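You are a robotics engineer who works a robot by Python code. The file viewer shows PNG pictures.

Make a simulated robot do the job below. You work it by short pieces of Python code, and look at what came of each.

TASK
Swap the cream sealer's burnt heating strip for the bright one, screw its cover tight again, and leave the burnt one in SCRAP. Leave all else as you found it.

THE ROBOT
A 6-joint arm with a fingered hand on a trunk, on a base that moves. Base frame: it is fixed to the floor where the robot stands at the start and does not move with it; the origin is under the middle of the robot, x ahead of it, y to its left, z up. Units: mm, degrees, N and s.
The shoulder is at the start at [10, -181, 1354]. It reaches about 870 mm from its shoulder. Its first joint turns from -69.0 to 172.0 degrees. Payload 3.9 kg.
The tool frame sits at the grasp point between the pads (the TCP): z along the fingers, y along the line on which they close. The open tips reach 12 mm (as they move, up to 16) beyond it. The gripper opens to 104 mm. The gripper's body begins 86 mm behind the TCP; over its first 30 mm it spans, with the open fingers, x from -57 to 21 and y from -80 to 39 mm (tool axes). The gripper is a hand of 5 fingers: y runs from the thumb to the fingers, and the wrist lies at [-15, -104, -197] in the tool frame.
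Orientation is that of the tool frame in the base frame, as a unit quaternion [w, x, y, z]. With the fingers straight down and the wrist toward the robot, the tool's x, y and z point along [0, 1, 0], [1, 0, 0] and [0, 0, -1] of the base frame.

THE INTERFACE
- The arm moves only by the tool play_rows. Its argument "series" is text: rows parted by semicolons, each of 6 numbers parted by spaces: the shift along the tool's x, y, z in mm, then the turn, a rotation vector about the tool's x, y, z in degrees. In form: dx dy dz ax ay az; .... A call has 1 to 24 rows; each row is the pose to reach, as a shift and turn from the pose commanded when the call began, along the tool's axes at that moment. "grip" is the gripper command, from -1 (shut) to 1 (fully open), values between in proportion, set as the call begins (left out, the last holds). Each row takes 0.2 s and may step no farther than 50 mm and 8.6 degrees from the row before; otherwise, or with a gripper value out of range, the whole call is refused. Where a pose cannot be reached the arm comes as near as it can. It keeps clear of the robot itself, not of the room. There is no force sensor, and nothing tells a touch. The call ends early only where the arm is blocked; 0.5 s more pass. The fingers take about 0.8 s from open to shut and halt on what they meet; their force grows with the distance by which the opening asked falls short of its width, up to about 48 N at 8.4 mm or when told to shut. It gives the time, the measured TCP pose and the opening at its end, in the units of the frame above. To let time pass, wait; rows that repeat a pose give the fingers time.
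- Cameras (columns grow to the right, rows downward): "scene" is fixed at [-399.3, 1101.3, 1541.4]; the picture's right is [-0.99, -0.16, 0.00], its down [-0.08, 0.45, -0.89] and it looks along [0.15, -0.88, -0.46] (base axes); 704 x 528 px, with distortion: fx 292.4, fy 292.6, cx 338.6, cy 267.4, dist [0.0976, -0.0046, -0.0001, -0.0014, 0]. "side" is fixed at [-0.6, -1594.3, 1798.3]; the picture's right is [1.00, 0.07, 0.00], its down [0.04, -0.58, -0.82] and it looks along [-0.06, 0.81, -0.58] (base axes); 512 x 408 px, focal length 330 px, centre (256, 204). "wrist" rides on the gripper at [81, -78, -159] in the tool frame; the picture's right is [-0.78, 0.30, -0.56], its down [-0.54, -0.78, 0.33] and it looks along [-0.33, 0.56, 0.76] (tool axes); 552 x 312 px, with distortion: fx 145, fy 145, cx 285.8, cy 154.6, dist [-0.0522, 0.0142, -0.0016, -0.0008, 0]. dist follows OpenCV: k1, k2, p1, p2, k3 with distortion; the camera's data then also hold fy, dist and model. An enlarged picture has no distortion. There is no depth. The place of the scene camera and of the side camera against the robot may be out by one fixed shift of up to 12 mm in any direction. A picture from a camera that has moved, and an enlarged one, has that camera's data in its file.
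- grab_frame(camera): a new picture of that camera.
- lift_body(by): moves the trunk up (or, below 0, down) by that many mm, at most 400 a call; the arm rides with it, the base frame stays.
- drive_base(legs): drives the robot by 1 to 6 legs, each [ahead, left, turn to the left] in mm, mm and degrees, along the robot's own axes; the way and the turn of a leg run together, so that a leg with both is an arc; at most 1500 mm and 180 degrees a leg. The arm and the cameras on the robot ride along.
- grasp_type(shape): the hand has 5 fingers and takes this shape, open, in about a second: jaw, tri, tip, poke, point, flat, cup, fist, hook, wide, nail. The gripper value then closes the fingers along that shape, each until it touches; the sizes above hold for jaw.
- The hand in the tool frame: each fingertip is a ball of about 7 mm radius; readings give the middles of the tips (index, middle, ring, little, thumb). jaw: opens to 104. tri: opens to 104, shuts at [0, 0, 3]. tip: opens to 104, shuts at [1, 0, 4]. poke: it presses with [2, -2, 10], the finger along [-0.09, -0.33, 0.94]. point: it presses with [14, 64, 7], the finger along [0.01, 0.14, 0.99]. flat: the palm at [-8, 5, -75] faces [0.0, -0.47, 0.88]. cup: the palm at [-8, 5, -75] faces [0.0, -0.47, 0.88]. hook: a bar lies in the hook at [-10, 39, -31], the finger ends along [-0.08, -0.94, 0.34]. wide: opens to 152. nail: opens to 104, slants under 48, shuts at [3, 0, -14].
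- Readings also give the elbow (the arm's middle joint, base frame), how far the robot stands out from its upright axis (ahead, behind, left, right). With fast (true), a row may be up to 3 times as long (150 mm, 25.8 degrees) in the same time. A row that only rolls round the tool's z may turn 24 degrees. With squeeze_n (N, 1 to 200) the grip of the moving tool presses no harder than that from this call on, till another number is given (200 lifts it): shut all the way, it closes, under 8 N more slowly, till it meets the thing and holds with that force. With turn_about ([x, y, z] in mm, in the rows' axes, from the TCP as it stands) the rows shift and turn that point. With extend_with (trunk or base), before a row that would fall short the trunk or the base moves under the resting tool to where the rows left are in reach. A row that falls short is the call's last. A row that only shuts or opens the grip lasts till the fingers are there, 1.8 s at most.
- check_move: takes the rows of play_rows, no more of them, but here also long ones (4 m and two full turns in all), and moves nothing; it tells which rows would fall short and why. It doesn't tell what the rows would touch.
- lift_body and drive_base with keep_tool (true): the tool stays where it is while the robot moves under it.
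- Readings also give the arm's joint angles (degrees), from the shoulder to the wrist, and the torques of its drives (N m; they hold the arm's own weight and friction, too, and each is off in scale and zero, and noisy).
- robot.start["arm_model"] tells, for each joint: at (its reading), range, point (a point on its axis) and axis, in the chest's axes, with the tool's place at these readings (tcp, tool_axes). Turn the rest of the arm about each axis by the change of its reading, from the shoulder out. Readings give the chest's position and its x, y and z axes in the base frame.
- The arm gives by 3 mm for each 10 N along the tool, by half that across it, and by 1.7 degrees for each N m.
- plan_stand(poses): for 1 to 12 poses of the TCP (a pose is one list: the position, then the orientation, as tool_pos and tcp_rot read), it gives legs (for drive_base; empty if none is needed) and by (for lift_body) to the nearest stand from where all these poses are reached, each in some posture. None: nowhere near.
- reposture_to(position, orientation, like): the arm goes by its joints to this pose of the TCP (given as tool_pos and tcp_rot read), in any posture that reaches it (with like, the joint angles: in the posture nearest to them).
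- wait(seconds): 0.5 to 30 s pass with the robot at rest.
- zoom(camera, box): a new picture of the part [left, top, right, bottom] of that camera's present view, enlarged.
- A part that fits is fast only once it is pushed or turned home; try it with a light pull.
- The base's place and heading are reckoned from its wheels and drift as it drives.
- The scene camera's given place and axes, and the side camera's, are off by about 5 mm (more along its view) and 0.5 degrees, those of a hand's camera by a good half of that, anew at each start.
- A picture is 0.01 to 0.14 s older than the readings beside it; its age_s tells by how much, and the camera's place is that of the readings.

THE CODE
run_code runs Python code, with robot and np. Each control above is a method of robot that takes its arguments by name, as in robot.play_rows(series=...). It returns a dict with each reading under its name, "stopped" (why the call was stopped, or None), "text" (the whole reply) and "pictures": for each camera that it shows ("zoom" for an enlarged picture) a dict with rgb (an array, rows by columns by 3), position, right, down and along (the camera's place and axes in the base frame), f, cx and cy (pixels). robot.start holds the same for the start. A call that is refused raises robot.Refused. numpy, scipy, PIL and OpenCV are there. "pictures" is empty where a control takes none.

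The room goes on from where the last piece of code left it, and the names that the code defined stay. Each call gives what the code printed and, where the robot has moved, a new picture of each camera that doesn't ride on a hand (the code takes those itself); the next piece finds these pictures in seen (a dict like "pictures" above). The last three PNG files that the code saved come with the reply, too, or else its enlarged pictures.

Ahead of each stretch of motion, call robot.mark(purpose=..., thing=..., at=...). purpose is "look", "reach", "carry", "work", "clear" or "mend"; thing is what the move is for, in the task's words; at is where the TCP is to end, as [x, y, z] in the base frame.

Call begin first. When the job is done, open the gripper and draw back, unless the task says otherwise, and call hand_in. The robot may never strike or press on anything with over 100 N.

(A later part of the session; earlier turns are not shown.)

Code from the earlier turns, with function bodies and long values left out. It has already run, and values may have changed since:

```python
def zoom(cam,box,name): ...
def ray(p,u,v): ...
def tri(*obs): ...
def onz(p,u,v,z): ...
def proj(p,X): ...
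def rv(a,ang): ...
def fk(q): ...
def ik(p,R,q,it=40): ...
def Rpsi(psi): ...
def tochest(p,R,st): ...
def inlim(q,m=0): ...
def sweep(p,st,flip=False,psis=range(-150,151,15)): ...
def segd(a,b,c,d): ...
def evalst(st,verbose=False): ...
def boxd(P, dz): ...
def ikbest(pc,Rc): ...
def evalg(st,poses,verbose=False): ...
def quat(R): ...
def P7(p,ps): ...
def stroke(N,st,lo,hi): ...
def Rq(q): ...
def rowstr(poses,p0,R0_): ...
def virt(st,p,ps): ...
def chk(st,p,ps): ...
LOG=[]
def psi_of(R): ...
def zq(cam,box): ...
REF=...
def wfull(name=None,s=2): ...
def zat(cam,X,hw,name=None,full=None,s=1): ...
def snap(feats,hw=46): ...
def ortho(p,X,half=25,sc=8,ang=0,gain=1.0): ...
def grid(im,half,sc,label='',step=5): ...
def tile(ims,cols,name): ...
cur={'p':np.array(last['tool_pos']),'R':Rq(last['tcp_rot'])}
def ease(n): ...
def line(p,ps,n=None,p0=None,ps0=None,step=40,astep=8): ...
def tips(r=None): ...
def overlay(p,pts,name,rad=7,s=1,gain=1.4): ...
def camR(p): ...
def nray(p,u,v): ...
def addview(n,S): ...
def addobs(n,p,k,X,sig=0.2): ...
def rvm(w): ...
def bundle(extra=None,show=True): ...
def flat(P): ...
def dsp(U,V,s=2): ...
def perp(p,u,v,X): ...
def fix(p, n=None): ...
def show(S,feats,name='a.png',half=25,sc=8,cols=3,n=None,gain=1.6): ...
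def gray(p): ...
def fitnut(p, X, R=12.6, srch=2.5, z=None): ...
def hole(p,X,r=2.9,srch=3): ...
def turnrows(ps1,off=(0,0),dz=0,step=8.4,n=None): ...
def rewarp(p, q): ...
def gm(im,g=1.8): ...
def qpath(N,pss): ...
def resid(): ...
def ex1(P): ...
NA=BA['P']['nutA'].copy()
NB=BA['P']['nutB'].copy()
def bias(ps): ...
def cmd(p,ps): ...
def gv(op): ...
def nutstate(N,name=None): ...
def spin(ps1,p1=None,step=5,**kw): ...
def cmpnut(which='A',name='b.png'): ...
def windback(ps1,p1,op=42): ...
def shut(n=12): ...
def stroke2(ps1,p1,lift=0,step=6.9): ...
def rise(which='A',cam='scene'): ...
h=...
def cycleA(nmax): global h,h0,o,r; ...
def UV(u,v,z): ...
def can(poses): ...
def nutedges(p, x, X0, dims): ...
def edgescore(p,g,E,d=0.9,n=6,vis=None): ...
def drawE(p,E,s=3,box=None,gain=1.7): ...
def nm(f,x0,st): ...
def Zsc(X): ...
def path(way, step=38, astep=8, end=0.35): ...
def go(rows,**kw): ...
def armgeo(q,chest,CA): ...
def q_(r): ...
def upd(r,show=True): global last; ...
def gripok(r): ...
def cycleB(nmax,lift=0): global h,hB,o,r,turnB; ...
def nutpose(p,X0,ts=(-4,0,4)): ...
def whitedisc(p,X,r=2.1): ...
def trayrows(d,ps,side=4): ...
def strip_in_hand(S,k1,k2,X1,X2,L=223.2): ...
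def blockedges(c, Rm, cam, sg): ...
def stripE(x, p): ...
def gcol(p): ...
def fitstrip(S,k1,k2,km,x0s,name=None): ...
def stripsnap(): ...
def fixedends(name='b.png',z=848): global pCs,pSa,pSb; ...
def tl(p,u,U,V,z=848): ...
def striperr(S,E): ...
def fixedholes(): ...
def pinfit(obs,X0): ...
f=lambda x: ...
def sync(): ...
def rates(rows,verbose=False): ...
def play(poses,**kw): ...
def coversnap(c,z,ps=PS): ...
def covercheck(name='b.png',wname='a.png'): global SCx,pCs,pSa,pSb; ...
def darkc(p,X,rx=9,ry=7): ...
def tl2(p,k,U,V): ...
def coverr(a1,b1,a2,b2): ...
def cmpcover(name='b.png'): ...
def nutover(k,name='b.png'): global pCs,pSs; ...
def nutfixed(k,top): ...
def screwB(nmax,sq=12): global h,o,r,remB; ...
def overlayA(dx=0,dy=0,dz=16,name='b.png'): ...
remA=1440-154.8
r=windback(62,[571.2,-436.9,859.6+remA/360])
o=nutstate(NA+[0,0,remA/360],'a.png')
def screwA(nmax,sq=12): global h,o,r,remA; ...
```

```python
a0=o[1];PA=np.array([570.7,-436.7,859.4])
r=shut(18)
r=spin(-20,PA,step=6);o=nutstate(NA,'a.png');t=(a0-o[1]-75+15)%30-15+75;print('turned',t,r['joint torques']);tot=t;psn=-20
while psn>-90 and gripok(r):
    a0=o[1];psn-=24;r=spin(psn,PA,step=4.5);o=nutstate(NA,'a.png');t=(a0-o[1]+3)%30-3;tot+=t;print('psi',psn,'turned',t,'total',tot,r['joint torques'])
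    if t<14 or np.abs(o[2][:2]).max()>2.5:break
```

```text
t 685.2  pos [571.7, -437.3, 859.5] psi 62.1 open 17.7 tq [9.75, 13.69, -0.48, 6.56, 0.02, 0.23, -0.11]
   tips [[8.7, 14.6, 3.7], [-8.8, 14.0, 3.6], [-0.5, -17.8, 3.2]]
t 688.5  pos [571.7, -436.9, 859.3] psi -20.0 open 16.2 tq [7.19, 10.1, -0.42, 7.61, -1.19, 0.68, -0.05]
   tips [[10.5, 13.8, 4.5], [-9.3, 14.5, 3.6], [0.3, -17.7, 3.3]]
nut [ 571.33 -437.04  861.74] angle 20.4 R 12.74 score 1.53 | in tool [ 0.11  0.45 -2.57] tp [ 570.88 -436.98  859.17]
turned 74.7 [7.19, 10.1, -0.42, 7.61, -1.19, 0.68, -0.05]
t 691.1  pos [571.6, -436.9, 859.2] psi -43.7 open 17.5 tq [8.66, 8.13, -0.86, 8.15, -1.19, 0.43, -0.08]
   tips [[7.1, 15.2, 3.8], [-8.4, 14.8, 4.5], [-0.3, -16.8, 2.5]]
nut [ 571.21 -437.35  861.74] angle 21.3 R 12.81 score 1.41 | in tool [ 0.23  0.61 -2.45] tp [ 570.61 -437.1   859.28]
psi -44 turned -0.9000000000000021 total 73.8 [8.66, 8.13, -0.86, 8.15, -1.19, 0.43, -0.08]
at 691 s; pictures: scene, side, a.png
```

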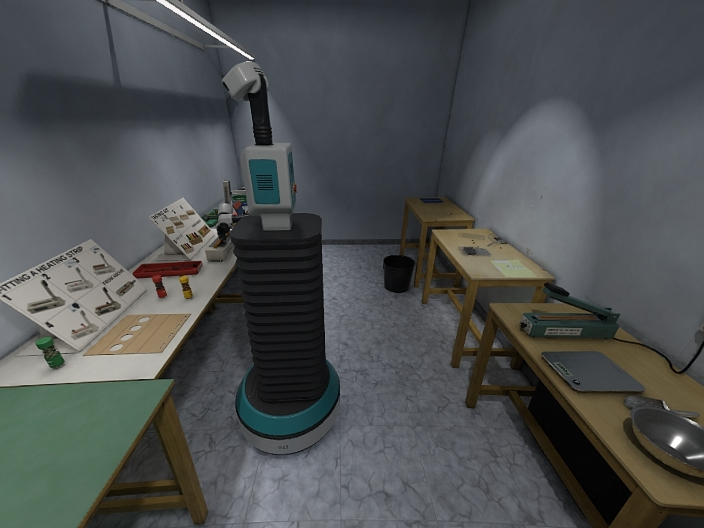

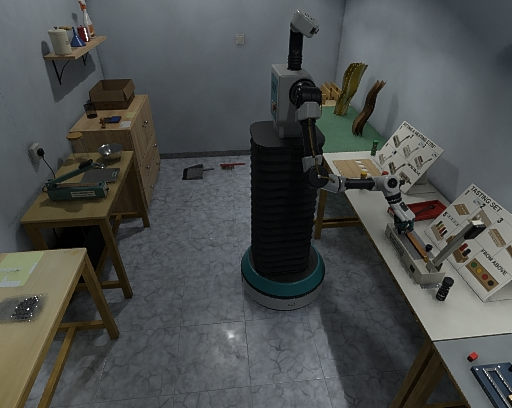

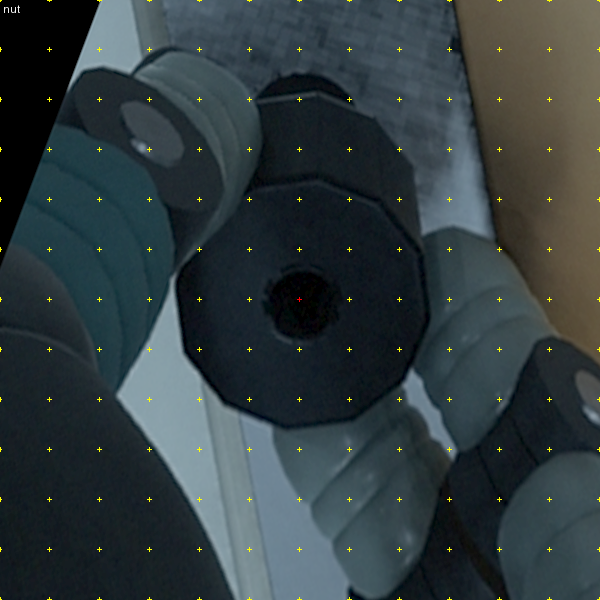

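```python
a0=o[1];psn-=12;r=spin(psn,PA,step=3.5);o=nutstate(NA,'a.png');t=(a0-o[1]+5)%30-5;print('psi',psn,'turned',t,r['joint torques'])
```

```text
t 692.5  pos [572.1, -436.6, 859.4] psi -56.2 open 16.7 tq [9.16, 7.81, -0.12, 8.13, -1.32, 0.34, -0.06]
   tips [[7.1, 15.2, 3.8], [-8.4, 14.8, 4.5], [-0.1, -18.4, 2.4]]
nut [ 571.39 -437.29  861.74] angle 13.3 R 12.73 score 1.47 | in tool [-0.54  0.51 -2.2 ] tp [ 571.56 -436.56  859.54]
psi -56 turned 8.0 [9.16, 7.81, -0.12, 8.13, -1.32, 0.34, -0.06]
at 692 s; pictures: scene, side, a.png
```

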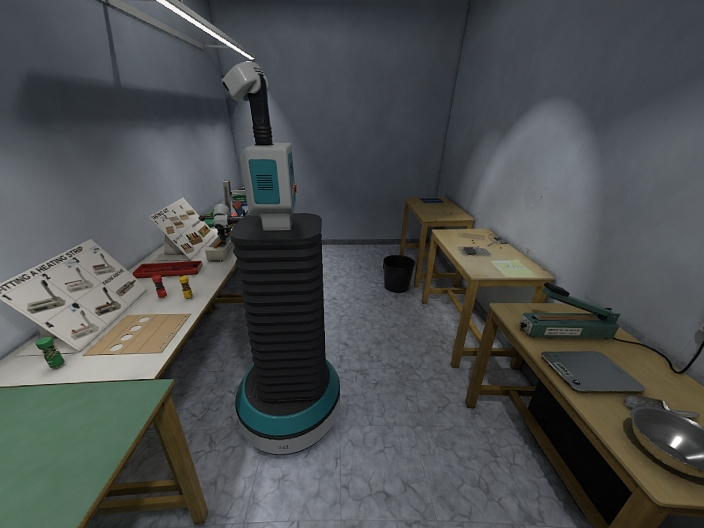

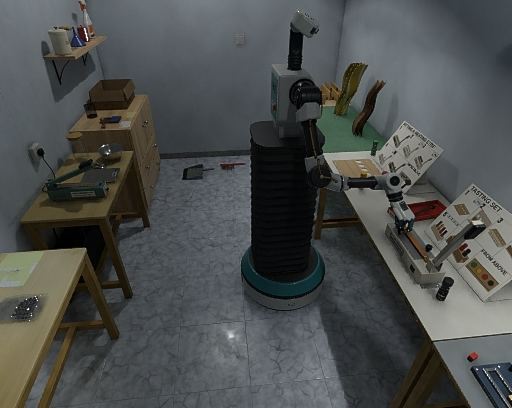

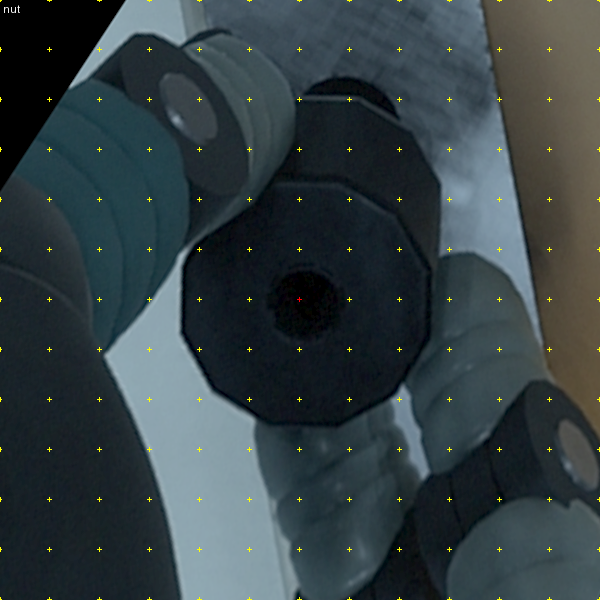

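```python
tot=111.8
while psn>-90 and gripok(r):
    a0=o[1];psn-=19;r=spin(psn,PA,step=4.5);o=nutstate(NA,'a.png');t=(a0-o[1]+4)%30-4;tot+=t;print('psi',psn,'turned',t,'total',tot,r['joint torques'])
    if t<9 or np.abs(o[2][:2]).max()>2.5:break
```

```text
t 694.1  pos [571.3, -436.9, 858.6] psi -75.1 open 16.6 tq [9.62, 6.59, -0.78, 8.34, -1.35, -0.29, -0.17]
   tips [[8.0, 14.1, 4.0], [-8.8, 14.6, 3.8], [-0.9, -16.6, 2.6]]
nut [ 570.67 -436.62  861.74] angle 27.5 R 12.67 score 1.45 | in tool [-0.34  0.22 -2.96] tp [ 570.95 -436.34  858.77]
psi -75 turned 15.8 total 127.6 [9.62, 6.59, -0.78, 8.34, -1.35, -0.29, -0.17]
t 695.5  pos [571.8, -437.2, 858.4] psi -93.9 open 16.3 tq [11.09, 5.41, -0.85, 6.44, -1.26, -0.8, -0.13]
   tips [[8.0, 14.1, 4.0], [-8.8, 14.6, 3.8], [-2.2, -16.4, 1.8]]
nut [ 570.18 -436.91  861.74] angle 16.2 R 12.72 score 1.57 | in tool [-1.11  0.25 -2.62] tp [ 571.3  -436.74  859.12]
psi -94 turned 11.3 total 138.9 [11.09, 5.41, -0.85, 6.44, -1.26, -0.8, -0.13]
at 696 s; pictures: scene, side, a.png
```

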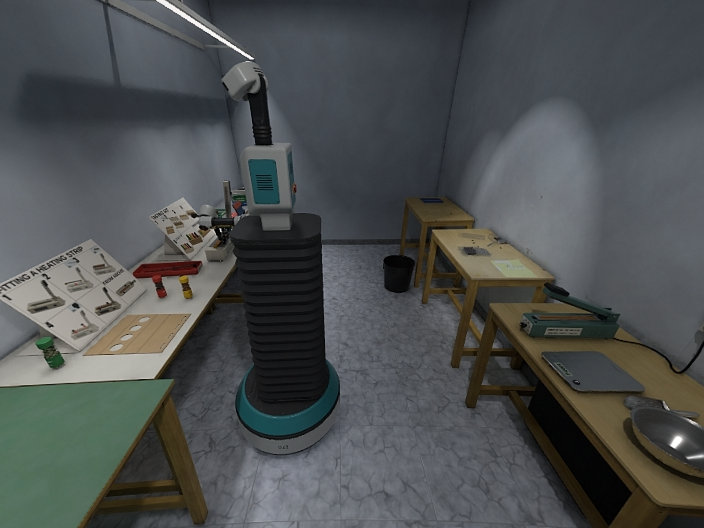

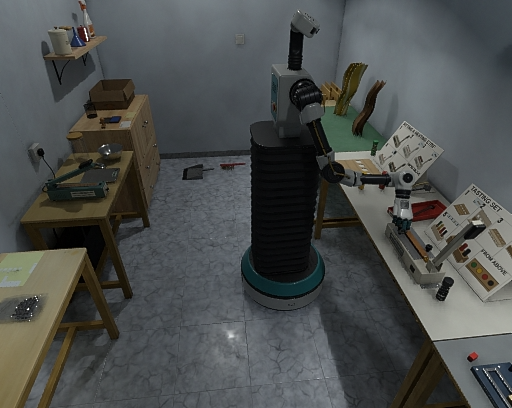

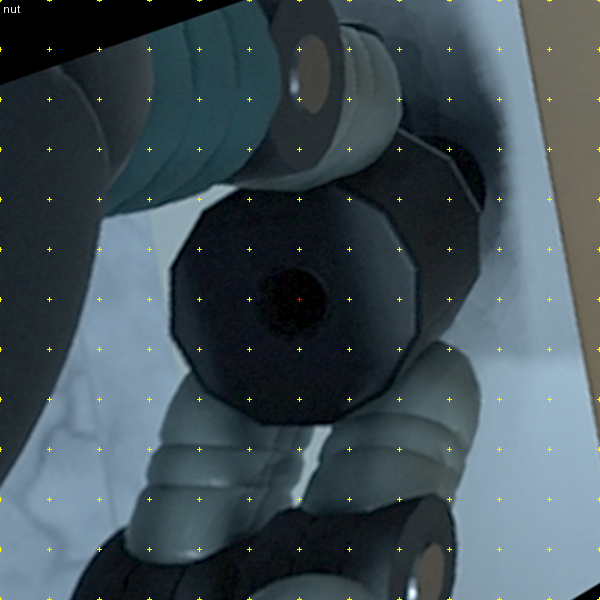

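```python
r=windback(-10,[570.7,-436.8,859.4],op=38);o=nutstate(NA,'a.png')
```

```text
t 699.4  pos [570.7, -436.4, 859.3] psi -10.0 open 38.7 tq [6.33, 12.03, -0.25, 5.77, -1.14, 0.6, -0.21]
nut [ 570.64 -437.42  861.74] angle 14.9 R 12.66 score 1.47 | in tool [-1.41  0.55 -2.68] tp [ 570.35 -435.93  859.06]
at 699 s; pictures: scene, side, a.png
```

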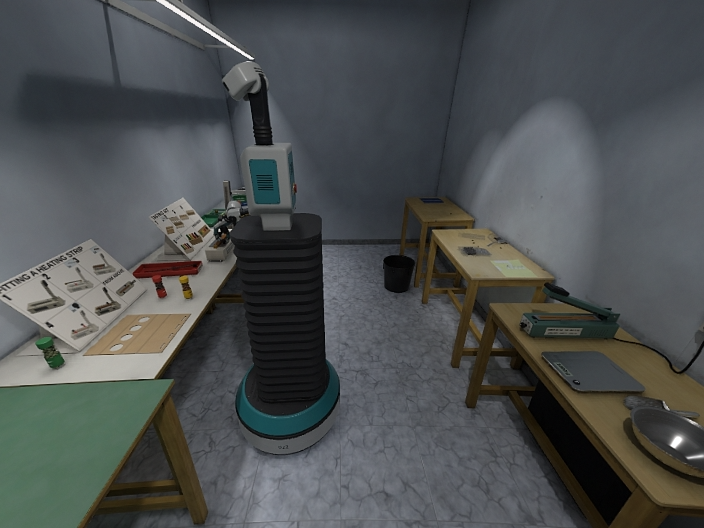

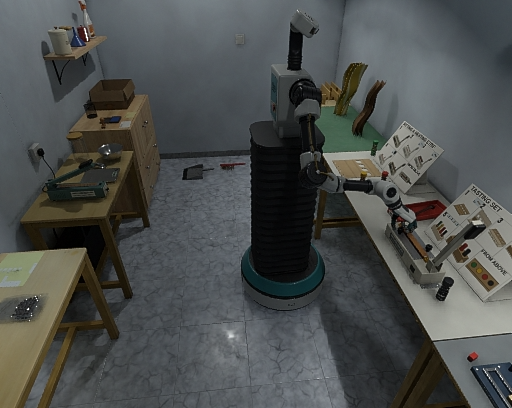

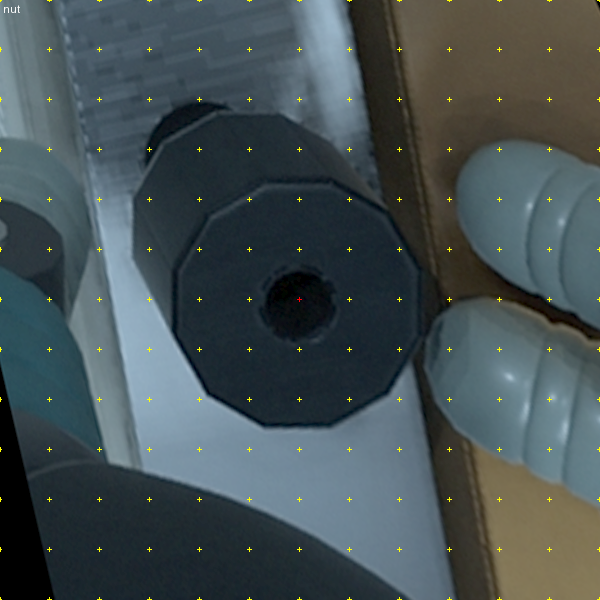

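```python
PA=np.array([570.7,-437.8,859.4])
r=play([(PA,cur['R'])],grip=gv(31));o=nutstate(NA);a0=o[1]
r=shut(24);psn=-10-18
r=spin(psn,PA+[0,0.4,0],step=3.5);o=nutstate(NA,'a.png');t=(a0-o[1]+5)%30-5;tot+=t+1.3;print('psi',psn,'turned',t,'total',tot,r['joint torques'])
```

```text
t 700.7  pos [570.6, -437.3, 859.8] psi -10.1 open 30.8 tq [5.95, 10.88, -0.88, 5.38, -1.15, 0.66, -0.19]
nut [ 570.97 -436.92  861.74] angle 15.0 R 12.7 score 1.46 | in tool [-0.11  1.   -2.17] tp [ 570.01 -436.63  859.56]
t 702.1  pos [571.5, -438.0, 858.7] psi -10.0 open 16.5 tq [6.46, 11.97, -0.45, 5.84, -1.09, 0.56, -0.14]
   tips [[9.8, 14.3, 3.8], [-10.0, 14.8, 2.5], [-0.7, -17.4, 2.2]]
t 704.1  pos [571.7, -435.9, 859.2] psi -27.9 open 16.2 tq [8.05, 12.42, -0.47, 6.3, -2.1, 0.56, -0.13]
   tips [[8.8, 13.6, 4.6], [-9.1, 15.0, 3.0], [0.3, -17.3, 3.0]]
nut [ 571.19 -436.83  861.74] angle 12.9 R 12.72 score 1.48 | in tool [-0.85  0.59 -2.67] tp [ 571.06 -435.8   859.07]
psi -28 turned 2.0999999999999996 total 142.3 [8.05, 12.42, -0.47, 6.3, -2.1, 0.56, -0.13]
at 704 s; pictures: scene, side, a.png
```

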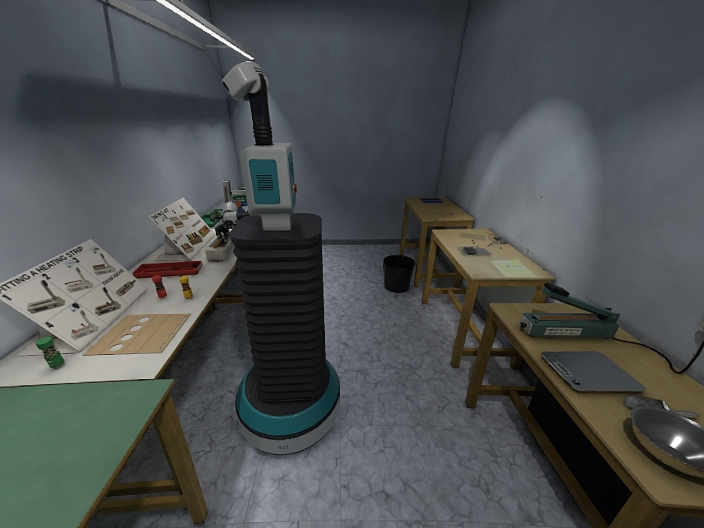

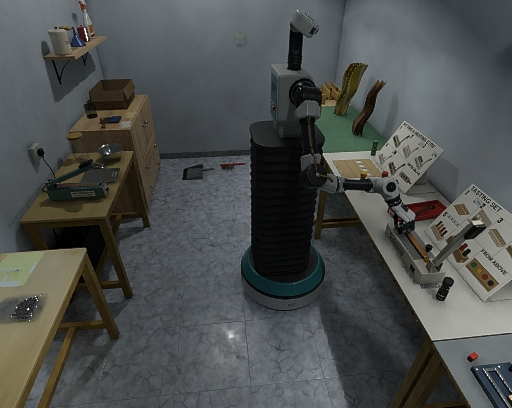

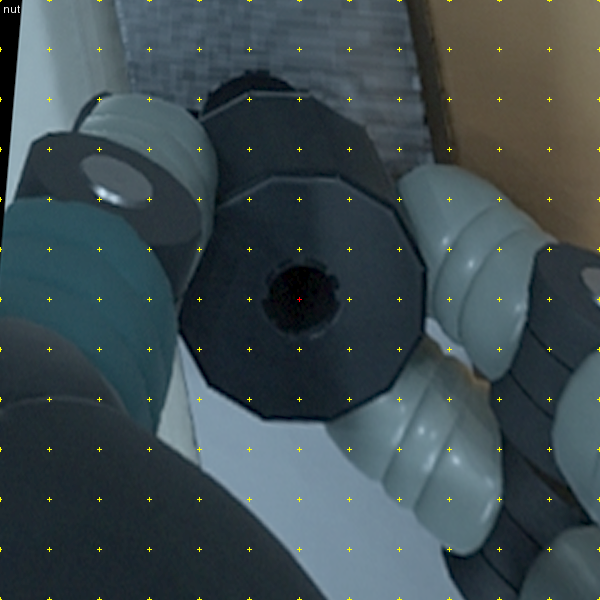

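```python
a0=o[1];psn-=10
r=spin(psn,PA+[0,0.0,0],step=3.5);o=nutstate(NA,'a.png');t=(a0-o[1]+5)%30-5;tot+=t;print('psi',psn,'turned',t,'total',tot,r['joint torques'])
```

```text
t 705.6  pos [571.8, -435.4, 859.0] psi -37.7 open 16.3 tq [5.72, 11.49, -0.4, 5.47, -1.79, -0.08, -0.12]
   tips [[8.8, 13.6, 4.6], [-9.1, 15.0, 3.0], [0.3, -17.3, 3.0]]
nut [ 571.03 -436.81  861.74] angle 6.8 R 12.72 score 1.43 | in tool [-1.34  0.93 -2.76] tp [ 571.12 -435.18  858.98]
psi -38 turned 6.100000000000001 total 148.4 [5.72, 11.49, -0.4, 5.47, -1.79, -0.08, -0.12]
at 706 s; pictures: scene, side, a.png
```

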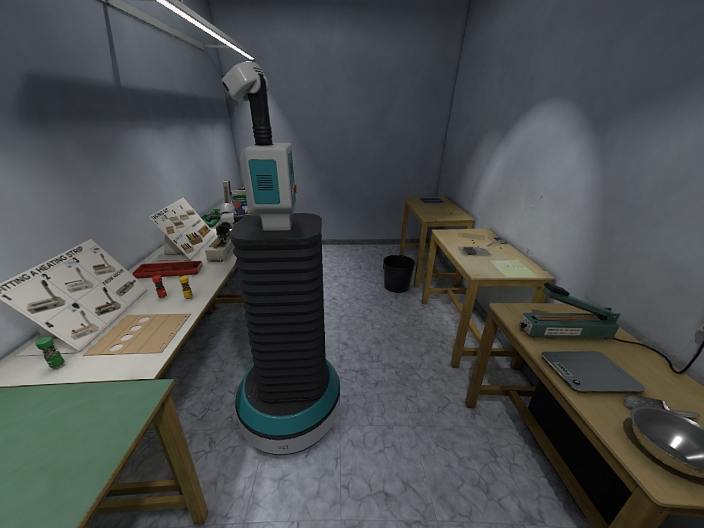

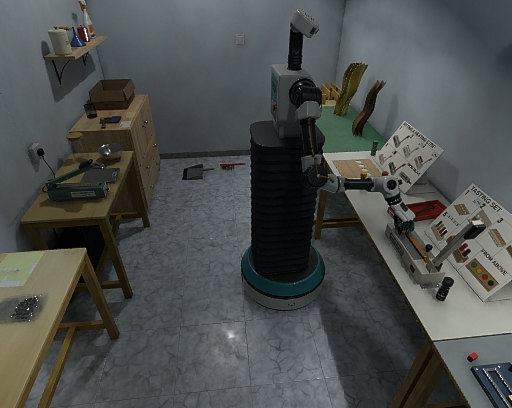

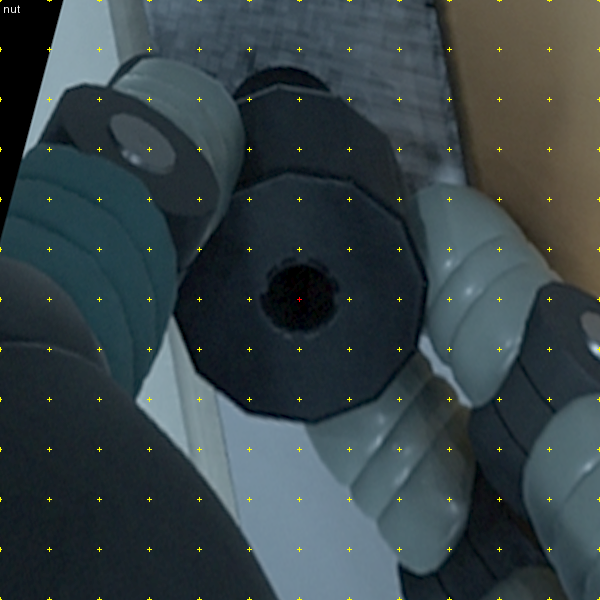

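```python
for k in range(3):
    a0=o[1];psn-=10
    PA=PA+0.5*np.r_[(cur['R']@np.r_[o[2][0]-0.3,0,0])[:2],0]
    r=spin(psn,PA,step=3.5);o=nutstate(NA,'a.png');t=(a0-o[1]+5)%30-5;tot+=t;print('psi',psn,'turned',t,'total',tot,r['joint torques'])
    if t<2.5 or np.abs(o[2][:2]).max()>2.6 or not gripok(r):break
```

```text
t 706.6  pos [572.1, -435.5, 859.2] psi -47.7 open 15.1 tq [7.97, 11.6, -0.88, 5.4, -2.33, -0.25, -0.03]
   tips [[9.1, 12.6, 3.2], [-8.5, 15.8, 3.1], [-1.3, -17.0, 3.4]]
nut [ 570.87 -437.15  861.74] angle 0.6 R 12.76 score 1.4 | in tool [-1.52  0.83 -2.44] tp [ 571.44 -435.5   859.31]
psi -48 turned 6.199999999999999 total 154.6 [7.97, 11.6, -0.88, 5.4, -2.33, -0.25, -0.03]
t 707.7  pos [571.9, -435.6, 859.2] psi -57.4 open 14.9 tq [7.93, 11.87, -0.86, 5.8, -2.21, -0.48, -0.05]
   tips [[10.6, 12.6, 3.8], [-8.0, 16.6, 2.9], [-1.3, -17.0, 3.4]]
nut [ 570.85 -437.37  861.74] angle 24.9 R 12.76 score 1.43 | in tool [-1.27  1.1  -2.31] tp [ 571.34 -435.75  859.44]
psi -58 turned 5.700000000000003 total 160.3 [7.93, 11.87, -0.86, 5.8, -2.21, -0.48, -0.05]
t 708.9  pos [572.0, -436.1, 859.3] psi -67.3 open 14.8 tq [7.47, 11.8, -0.28, 6.4, -2.29, -0.72, 0.0]
   tips [[9.0, 14.0, 4.0], [-7.6, 15.5, 3.1], [-1.3, -17.0, 3.4]]
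nut [ 570.68 -436.99  861.74] angle 16.6 R 12.73 score 1.39 | in tool [-0.84  0.63 -2.5 ] tp [ 571.22 -436.08  859.24]
psi -68 turned 8.299999999999997 total 168.60000000000002 [7.47, 11.8, -0.28, 6.4, -2.29, -0.72, 0.0]
at 709 s; pictures: scene, side, a.png
```

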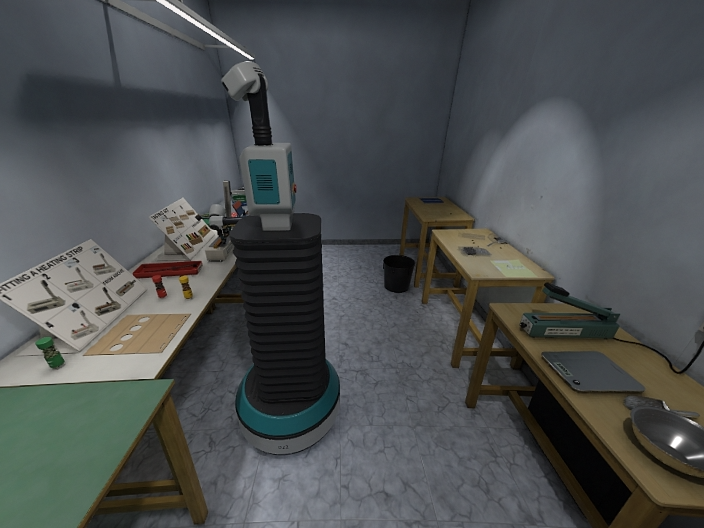

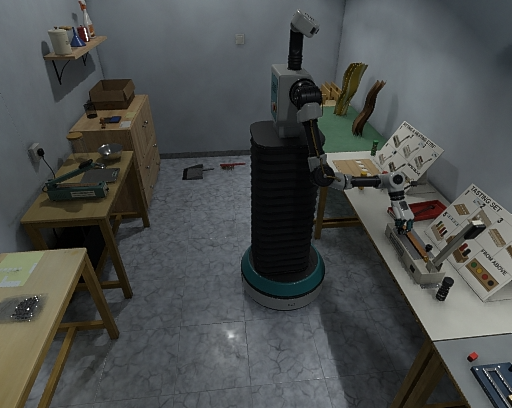

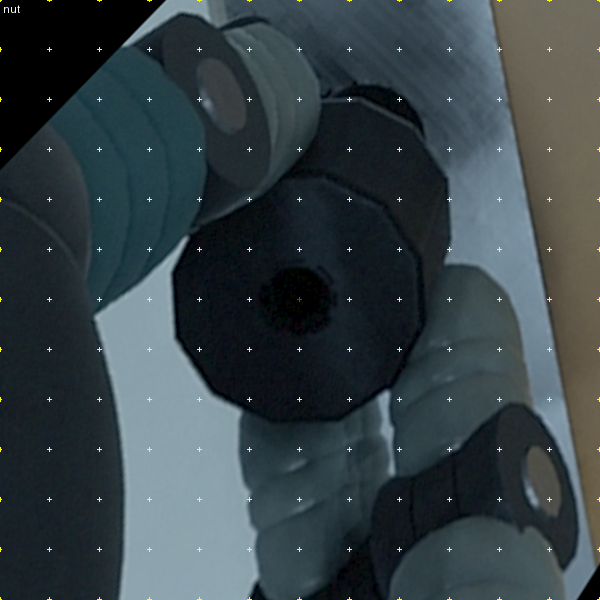

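```python
for k in range(3):
    a0=o[1];psn-=9
    PA=PA+0.5*np.r_[(cur['R']@np.r_[o[2][0]-0.3,0,0])[:2],0]
    r=spin(psn,PA,step=3.5);o=nutstate(NA,'a.png');t=(a0-o[1]+5)%30-5;tot+=t;print('psi',psn,'turned',t,'total',tot,r['joint torques'],PA)
    if t<2 or np.abs(o[2][:2]).max()>2.6 or not gripok(r):break
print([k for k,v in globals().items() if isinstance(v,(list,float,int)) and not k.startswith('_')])
```

```text
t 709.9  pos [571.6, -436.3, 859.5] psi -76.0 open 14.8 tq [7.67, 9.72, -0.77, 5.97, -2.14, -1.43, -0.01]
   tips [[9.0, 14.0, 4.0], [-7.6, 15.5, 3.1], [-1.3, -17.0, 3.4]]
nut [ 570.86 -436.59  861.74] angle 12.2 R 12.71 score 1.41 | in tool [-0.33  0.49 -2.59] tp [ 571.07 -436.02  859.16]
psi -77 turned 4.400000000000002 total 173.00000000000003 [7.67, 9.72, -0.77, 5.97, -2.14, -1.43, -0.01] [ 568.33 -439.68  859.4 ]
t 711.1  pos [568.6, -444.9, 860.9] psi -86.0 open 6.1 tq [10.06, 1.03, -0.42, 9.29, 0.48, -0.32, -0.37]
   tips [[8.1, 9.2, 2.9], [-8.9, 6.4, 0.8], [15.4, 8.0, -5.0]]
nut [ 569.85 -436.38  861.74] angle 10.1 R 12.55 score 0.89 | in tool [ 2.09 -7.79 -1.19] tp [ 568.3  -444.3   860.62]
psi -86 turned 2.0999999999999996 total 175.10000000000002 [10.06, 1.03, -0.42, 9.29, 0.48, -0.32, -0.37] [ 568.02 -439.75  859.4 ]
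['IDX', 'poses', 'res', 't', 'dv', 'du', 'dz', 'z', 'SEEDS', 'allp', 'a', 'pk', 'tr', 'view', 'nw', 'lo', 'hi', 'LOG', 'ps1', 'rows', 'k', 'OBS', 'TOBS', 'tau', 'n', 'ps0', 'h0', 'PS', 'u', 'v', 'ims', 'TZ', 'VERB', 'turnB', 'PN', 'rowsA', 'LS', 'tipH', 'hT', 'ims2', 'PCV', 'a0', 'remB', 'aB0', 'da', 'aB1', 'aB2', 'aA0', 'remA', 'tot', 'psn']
at 711 s; pictures: scene, side, a.png
```

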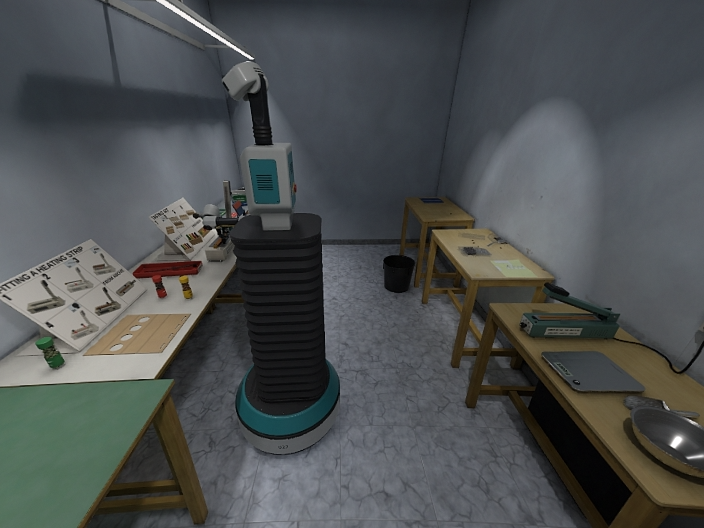

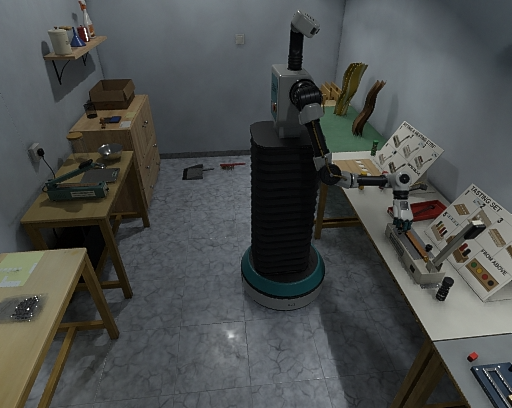

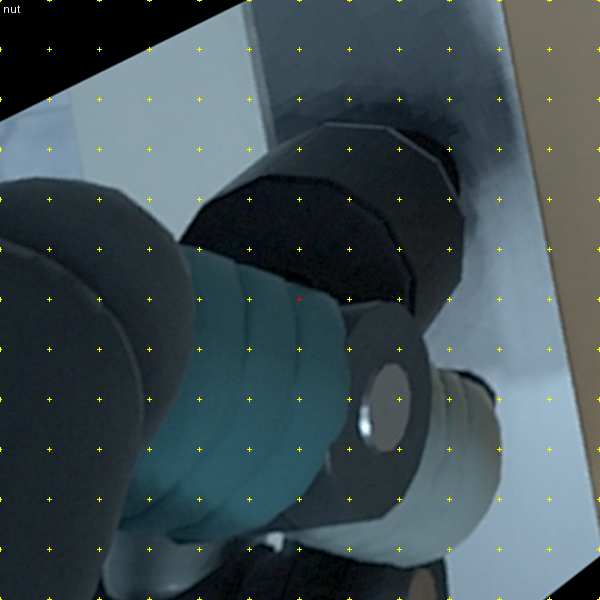

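```python
def pr(i):
    l=LOG[i];ft=np.array(l['fingertips']);print(i,l['clock'],l['tool_pos'],'psi %.1f'%psi_of(Rq(l['tcp_rot'])),'op',l['opening'],'J567',l['joint torques'][4:],'tipsx',ft[[0,1,4],0].tolist())
iB=[i for i,l in enumerate(LOG) if np.hypot(l['tool_pos'][0]-657,l['tool_pos'][1]+543)<6 and l['tool_pos'][2]<868]
for i in range(4,15):pr(i)
print()
for i in iB[:16]:pr(i)
print(REF.keys(),REF['scene']['f'],REF['side']['f'])
r=robot.grab_frame(camera='wrist');print([k for k in r])
```

```text
4 11.5 [570.9, -436.6, 859.2] psi -94.9 op 47.6 J567 [-1.66, -0.03, -0.16] tipsx [9.0, -8.8, -0.1]
5 13.7 [570.3, -437.2, 861.5] psi -94.9 op 17.1 J567 [-1.98, 0.09, -0.14] tipsx [9.4, -7.6, 1.1]
6 18.8 [577.1, -430.4, 861.8] psi 82.9 op 0.1 J567 [-4.33, 0.13, -0.5] tipsx [9.9, -7.7, -7.8]
7 20.5 [578.4, -427.1, 879.6] psi 82.9 op 0.1 J567 [-0.13, -0.02, -0.13] tipsx [7.0, -6.3, -4.2]
8 26.2 [573.7, -438.1, 860.2] psi -95.2 op 46.2 J567 [-1.5, -0.1, -0.23] tipsx [9.3, -8.0, -0.6]
9 26.8 [570.9, -437.6, 861.3] psi -95.2 op 33.0 J567 [-1.45, -0.1, -0.19] tipsx [9.5, -8.2, -0.1]
10 30.0 [570.8, -437.2, 861.6] psi -40.3 op 18.0 J567 [-1.39, 0.48, -0.18] tipsx [8.9, -9.2, 0.5]
11 32.6 [572.0, -437.6, 860.8] psi 9.7 op 17.9 J567 [-1.46, 0.98, -0.31] tipsx [8.9, -8.0, 0.5]
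12 35.3 [572.1, -437.6, 860.9] psi 62.0 op 17.9 J567 [-0.55, 0.55, -0.28] tipsx [8.9, -8.0, 0.5]
13 36.0 [571.5, -437.9, 862.0] psi 62.0 op 17.7 J567 [-0.6, 0.97, -0.24] tipsx [8.9, -8.0, 1.2]
14 41.5 [569.8, -436.3, 860.7] psi -95.3 op 41.6 J567 [-1.48, -0.18, -0.11] tipsx [8.8, -8.1, 0.5]

44 152.0 [655.2, -543.9, 857.9] psi -100.0 op 42.5 J567 [-1.56, 0.12, -0.22] tipsx [9.3, -8.2, -0.2]
45 154.4 [655.3, -543.4, 857.8] psi -99.9 op 16.6 J567 [-1.73, -0.51, -0.19] tipsx [8.9, -8.8, 0.6]
46 156.8 [655.4, -544.5, 858.7] psi -60.1 op 15.2 J567 [-1.72, 0.89, -0.18] tipsx [10.1, -9.0, 1.0]
47 159.9 [658.1, -544.3, 859.7] psi 14.9 op 16.0 J567 [-0.34, 1.26, -0.1] tipsx [8.7, -8.7, 1.1]
48 164.6 [657.4, -542.5, 862.7] psi -102.2 op 41.9 J567 [-1.61, -0.01, -0.26] tipsx [8.4, -8.9, 0.3]
49 165.9 [657.6, -542.7, 862.6] psi -102.1 op 20.0 J567 [-1.55, -0.08, -0.2] tipsx [8.3, -7.7, 0.0]
50 170.9 [655.7, -543.7, 862.5] psi 24.7 op 17.4 J567 [-0.62, 2.1, -0.33] tipsx [8.9, -9.0, 0.1]
51 175.9 [657.8, -543.2, 862.7] psi -102.4 op 42.6 J567 [-1.62, 0.14, -0.18] tipsx [9.1, -9.0, 0.3]
52 177.4 [657.8, -543.9, 861.8] psi -102.2 op 17.7 J567 [-1.56, -0.04, -0.14] tipsx [8.5, -9.0, 0.5]
53 182.4 [656.9, -543.6, 863.5] psi 25.2 op 18.3 J567 [-0.67, 1.47, -0.34] tipsx [8.4, -8.0, 2.1]
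54 187.4 [658.3, -543.3, 863.7] psi -101.9 op 41.8 J567 [-1.6, 0.06, -0.2] tipsx [9.8, -8.1, -0.2]
55 188.0 [658.2, -543.6, 858.7] psi -101.8 op 41.8 J567 [-1.47, -0.17, -0.15] tipsx [9.8, -8.1, -0.2]
56 189.8 [658.0, -543.9, 858.9] psi -101.8 op 15.5 J567 [-1.47, 0.05, -0.17] tipsx [9.3, -9.5, 0.2]
57 194.8 [656.5, -543.0, 860.9] psi 25.0 op 14.9 J567 [-0.41, 1.08, -0.21] tipsx [8.9, -8.9, 0.1]
58 199.7 [656.2, -543.6, 860.4] psi -102.2 op 41.9 J567 [-1.59, -0.07, -0.18] tipsx [8.6, -8.1, -0.2]
59 201.5 [657.5, -544.1, 862.0] psi -101.9 op 18.3 J567 [-1.71, -0.08, -0.19] tipsx [8.2, -9.2, 0.5]
dict_keys(['scene', 'side', 'sceneF', 'sideF']) 4910.4 2803.2
['stopped', 'text', 'taken', 'pictures']
at 711 s; pictures: none, as the robot has not moved
```

```python
robot.mark(purpose='mend',thing='near thumb nut of the cover',at=[571.0,-437.0,859.4])
p0=cur['p'].copy()
rows=[(p0+[0,-1,3],cur['R']),(p0+[0.5,0,7],cur['R'])]+path([([570.6,-437.2,867],-76),([570.9,-437.2,866],-45),([570.9,-437.2,859.4],-15)],step=6,astep=8)
print(len(rows));r=go(rows,grip=gv(42));o=nutstate(NA,'a.png');print(r['fingertips']);cmpnut('A')
```

```text
14
t 714.3  pos [572.2, -438.4, 858.4] psi -15.0 open 41.5 tq [5.37, 10.99, -0.14, 6.26, -1.09, 0.55, -0.17]
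nut [ 570.25 -436.71  861.74] angle 11.3 R 12.58 score 1.54 | in tool [ 0.77 -1.3  -3.51] tp [ 571.31 -437.79  858.22]
[[9.0, 27.9, 4.4], [-9.2, 28.7, 4.1], [-24.6, -8.0, -55.3], [-35.2, -8.2, -61.7], [0.4, -28.6, 3.2]]
at 714 s; pictures: scene, side, a.png, b.png
```

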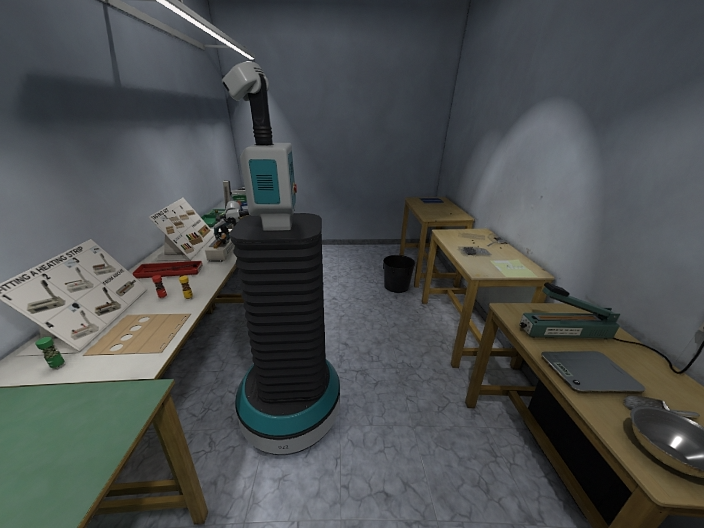

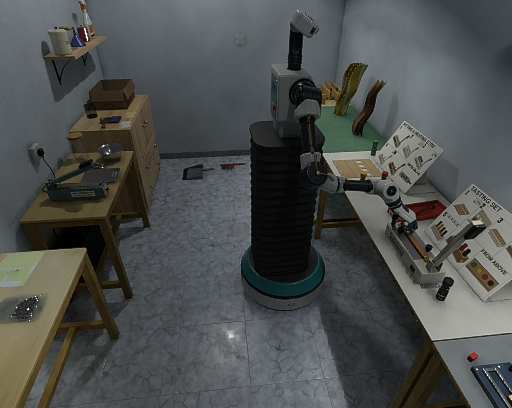

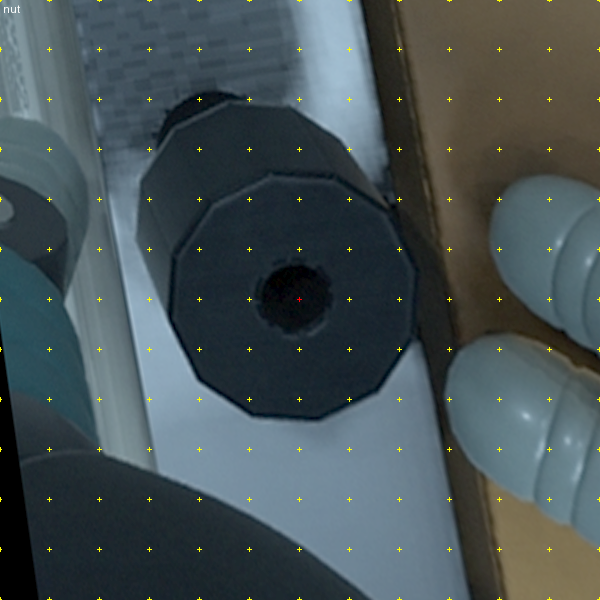

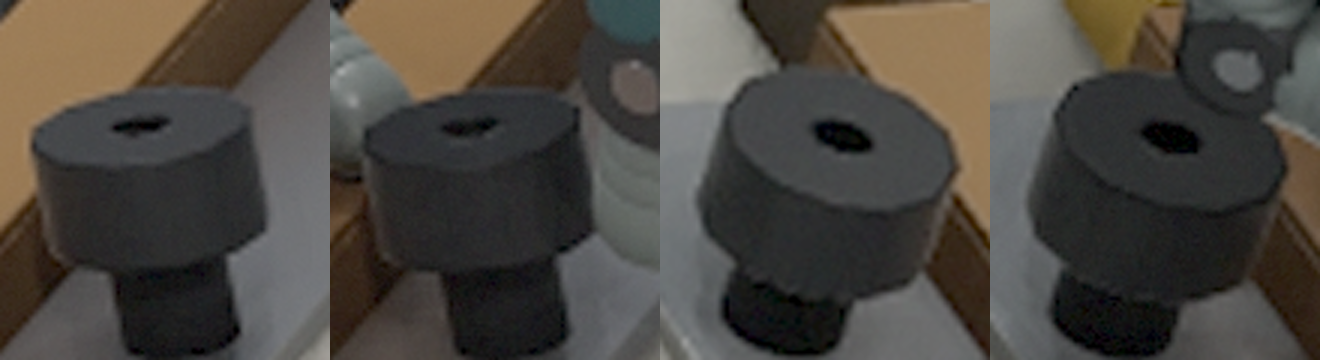

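```python
robot.mark(purpose='work',thing='near thumb nut of the cover',at=[570.3,-437.1,859.6])
PA=np.array([570.2,-437.1,859.6])
r=play([(PA,cur['R'])],grip=gv(31));o=nutstate(NA);a0=o[1]
r=shut(32);o=nutstate(NA);psn=-15-20;PA=np.array([570.6,-437.2,859.6])
r=spin(psn,PA,step=3.5);o=nutstate(NA,'a.png');t=(a0-o[1]+5)%30-5;print('psi',psn,'turned',t,r['joint torques'])
```

```text
t 715.4  pos [571.2, -437.7, 859.9] psi -15.0 open 27.7 tq [6.26, 11.72, -0.67, 6.2, -1.13, 0.5, -0.15]
nut [ 570.73 -437.39  861.74] angle 11.1 R 12.69 score 1.53 | in tool [-0.02  0.16 -1.9 ] tp [ 570.58 -437.33  859.84]
t 716.7  pos [571.4, -438.1, 858.4] psi -15.0 open 13.7 tq [7.51, 10.86, -0.31, 6.96, -0.92, 0.92, -0.14]
   tips [[9.1, 14.1, 3.9], [-6.4, 15.7, 3.6], [-0.1, -17.3, 3.8]]
nut [ 571.45 -437.42  861.74] angle 11.1 R 12.7 score 1.41 | in tool [ 0.76  0.81 -3.26] tp [ 570.47 -437.95  858.48]
t 718.7  pos [571.2, -437.7, 858.1] psi -34.7 open 12.7 tq [8.34, 9.39, -0.42, 7.93, -1.2, 0.56, -0.1]
   tips [[10.4, 14.1, 3.9], [-5.2, 16.4, 3.6], [-0.6, -17.1, 2.3]]
nut [ 571.23 -436.97  861.74] angle 11.7 R 12.69 score 1.39 | in tool [ 0.93  0.62 -3.47] tp [ 570.19 -437.37  858.27]
psi -35 turned -0.5999999999999996 [8.34, 9.39, -0.42, 7.93, -1.2, 0.56, -0.1]
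at 719 s; pictures: scene, side, a.png
```

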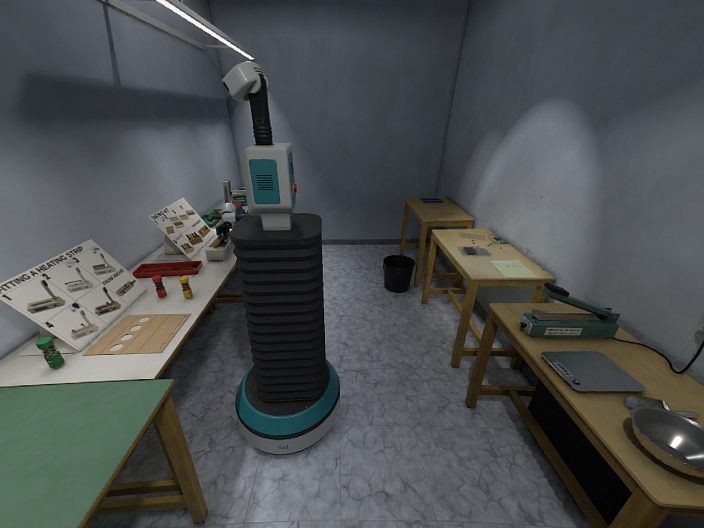

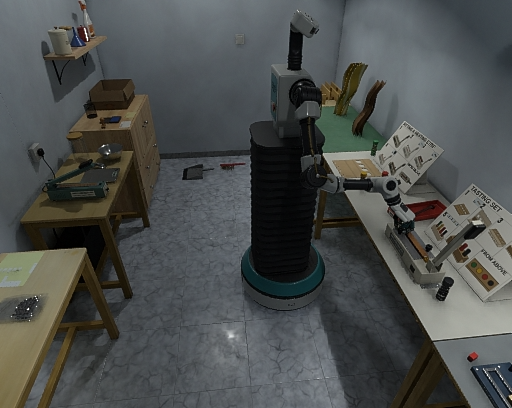

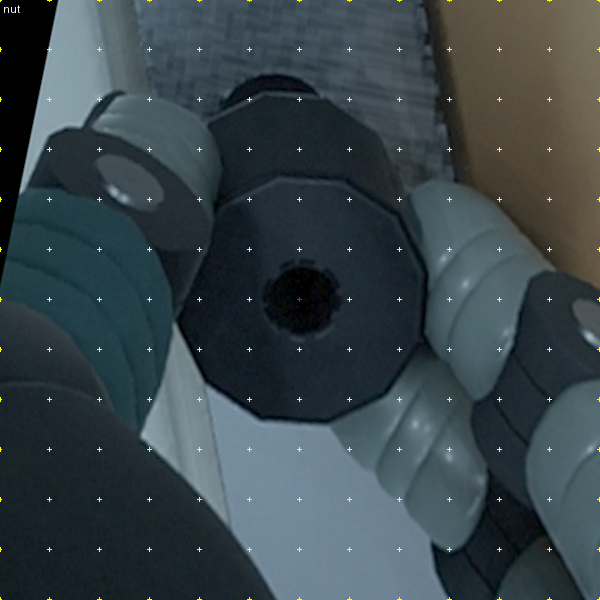

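```python
a0=o[1];psn-=12
r=spin(psn,PA,step=3.5);o=nutstate(NA,'a.png');t=(a0-o[1]+5)%30-5;print('psi',psn,'turned',t,r['joint torques'])
```

```text
t 720.2  pos [571.3, -435.9, 858.4] psi -46.2 open 12.7 tq [9.32, 10.67, -0.2, 6.98, -1.6, 0.42, 0.04]
   tips [[10.5, 13.1, 4.0], [-8.2, 15.1, 3.5], [-2.2, -16.8, 2.9]]
nut [ 570.9  -437.17  861.74] angle 10.9 R 12.7 score 1.37 | in tool [-0.46  1.05 -3.51] tp [ 570.51 -436.09  858.23]
psi -47 turned 0.7999999999999989 [9.32, 10.67, -0.2, 6.98, -1.6, 0.42, 0.04]
at 720 s; pictures: scene, side, a.png
```

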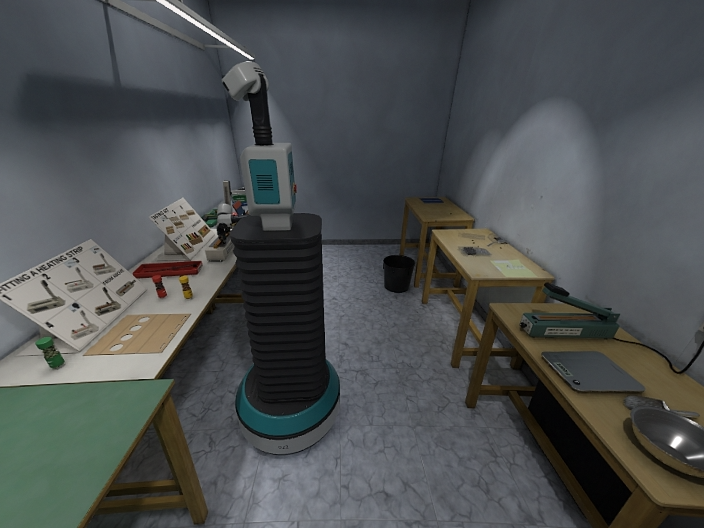

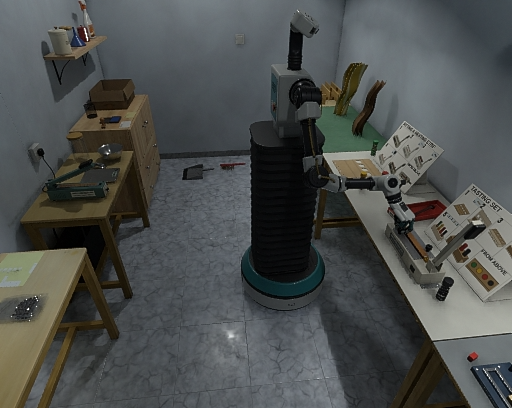

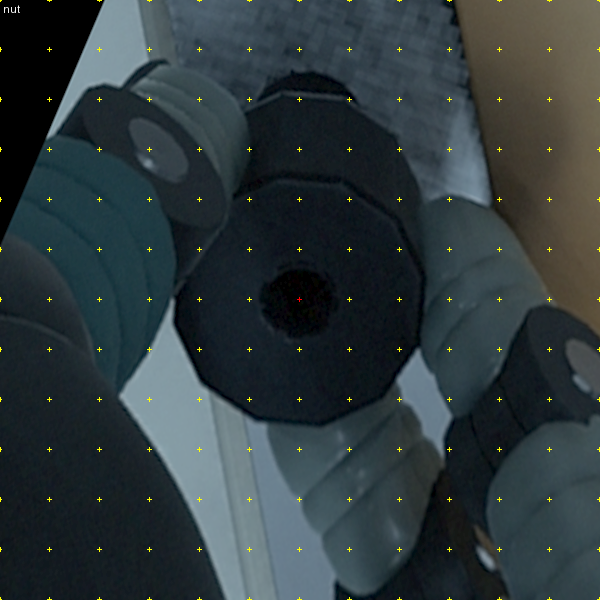

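```python
print(LOG[44]['trunk travel left (down, up)'],LOG[47]['trunk travel left (down, up)'])
p0=cur['p'].copy()
rows=[(p0,cur['R']),(p0,cur['R'])]+path([([571,-437.3,874],-45),([590,-461,884],-35),([638,-520,884],-18),([656.7,-543.4,874],-10),([656.7,-543.4,859.7],-10)],step=22)
print(len(rows),can(rows),rates(rows))
rows2=rows[-1:]+[(np.array([656.7,-543.4,859.7]),Rpsi(a)) for a in np.arange(-15,-90,-8)];print(can(rows2))
```

```text
[-352.0, 105.0] [-352.0, 105.0]
12 every row is in reach ('max step', 16, True, 'max J2', 45, array([ 20.,  43.,   0.,  51.,  44., -44.,  -5.]))
every row is in reach
at 720 s; pictures: scene, side
```

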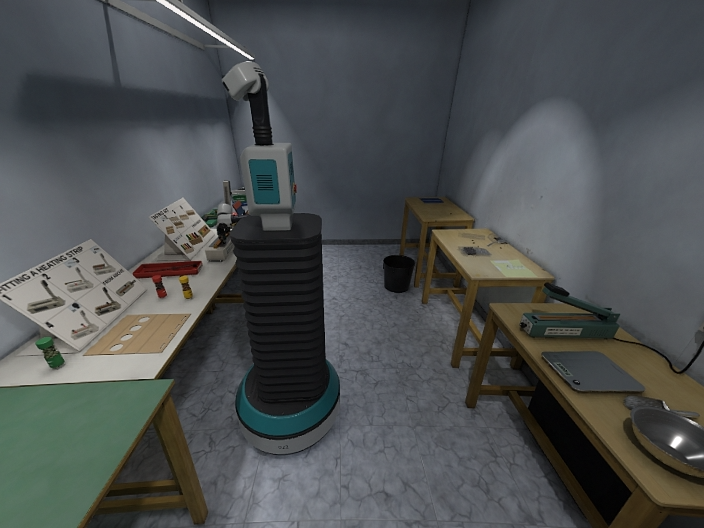

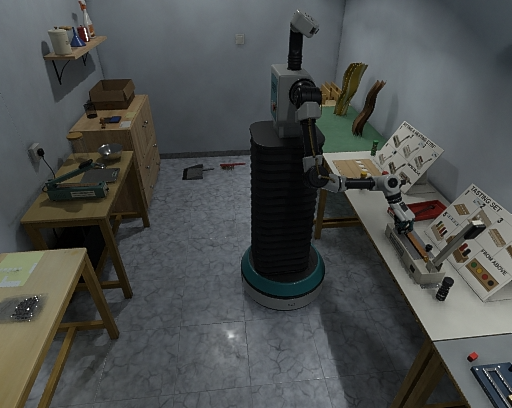

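```python
rows=[(p0,cur['R']),(p0,cur['R'])]+path([([571,-437.3,875],-45),([590,-461,885],-36),([638,-520,885],-18),([656.7,-543.4,878],-10)],step=20)
rows+=[(np.array([656.7,-543.4,z]),Rpsi(-10)) for z in(872,866,862,859.7)]
print(len(rows),rates(rows))
robot.mark(purpose='reach',thing='far thumb nut of the cover',at=[656.7,-543.4,859.7])
r=go(rows,grip=gv(44));o=nutstate(NB,'a.png');print(rise('A'));cmpnut('A')
```

```text
16 ('max step', 12, True, 'max J2', 46, array([ 20.,  43.,   0.,  51.,  44., -44.,  -5.]))
t 724.6  pos [659.2, -543.8, 857.8] psi -9.8 open 45.5 tq [10.72, 12.06, -0.54, 6.2, -0.94, 0.72, -0.25]
nut [ 656.57 -543.35  861.81] angle 20.8 R 12.91 score 1.88 | in tool [-0.15 -2.37 -3.93] tp [ 658.92 -543.59  857.88]
(np.float64(-0.17), np.float64(0.8), 0.93)
at 725 s; pictures: scene, side, a.png, b.png
```

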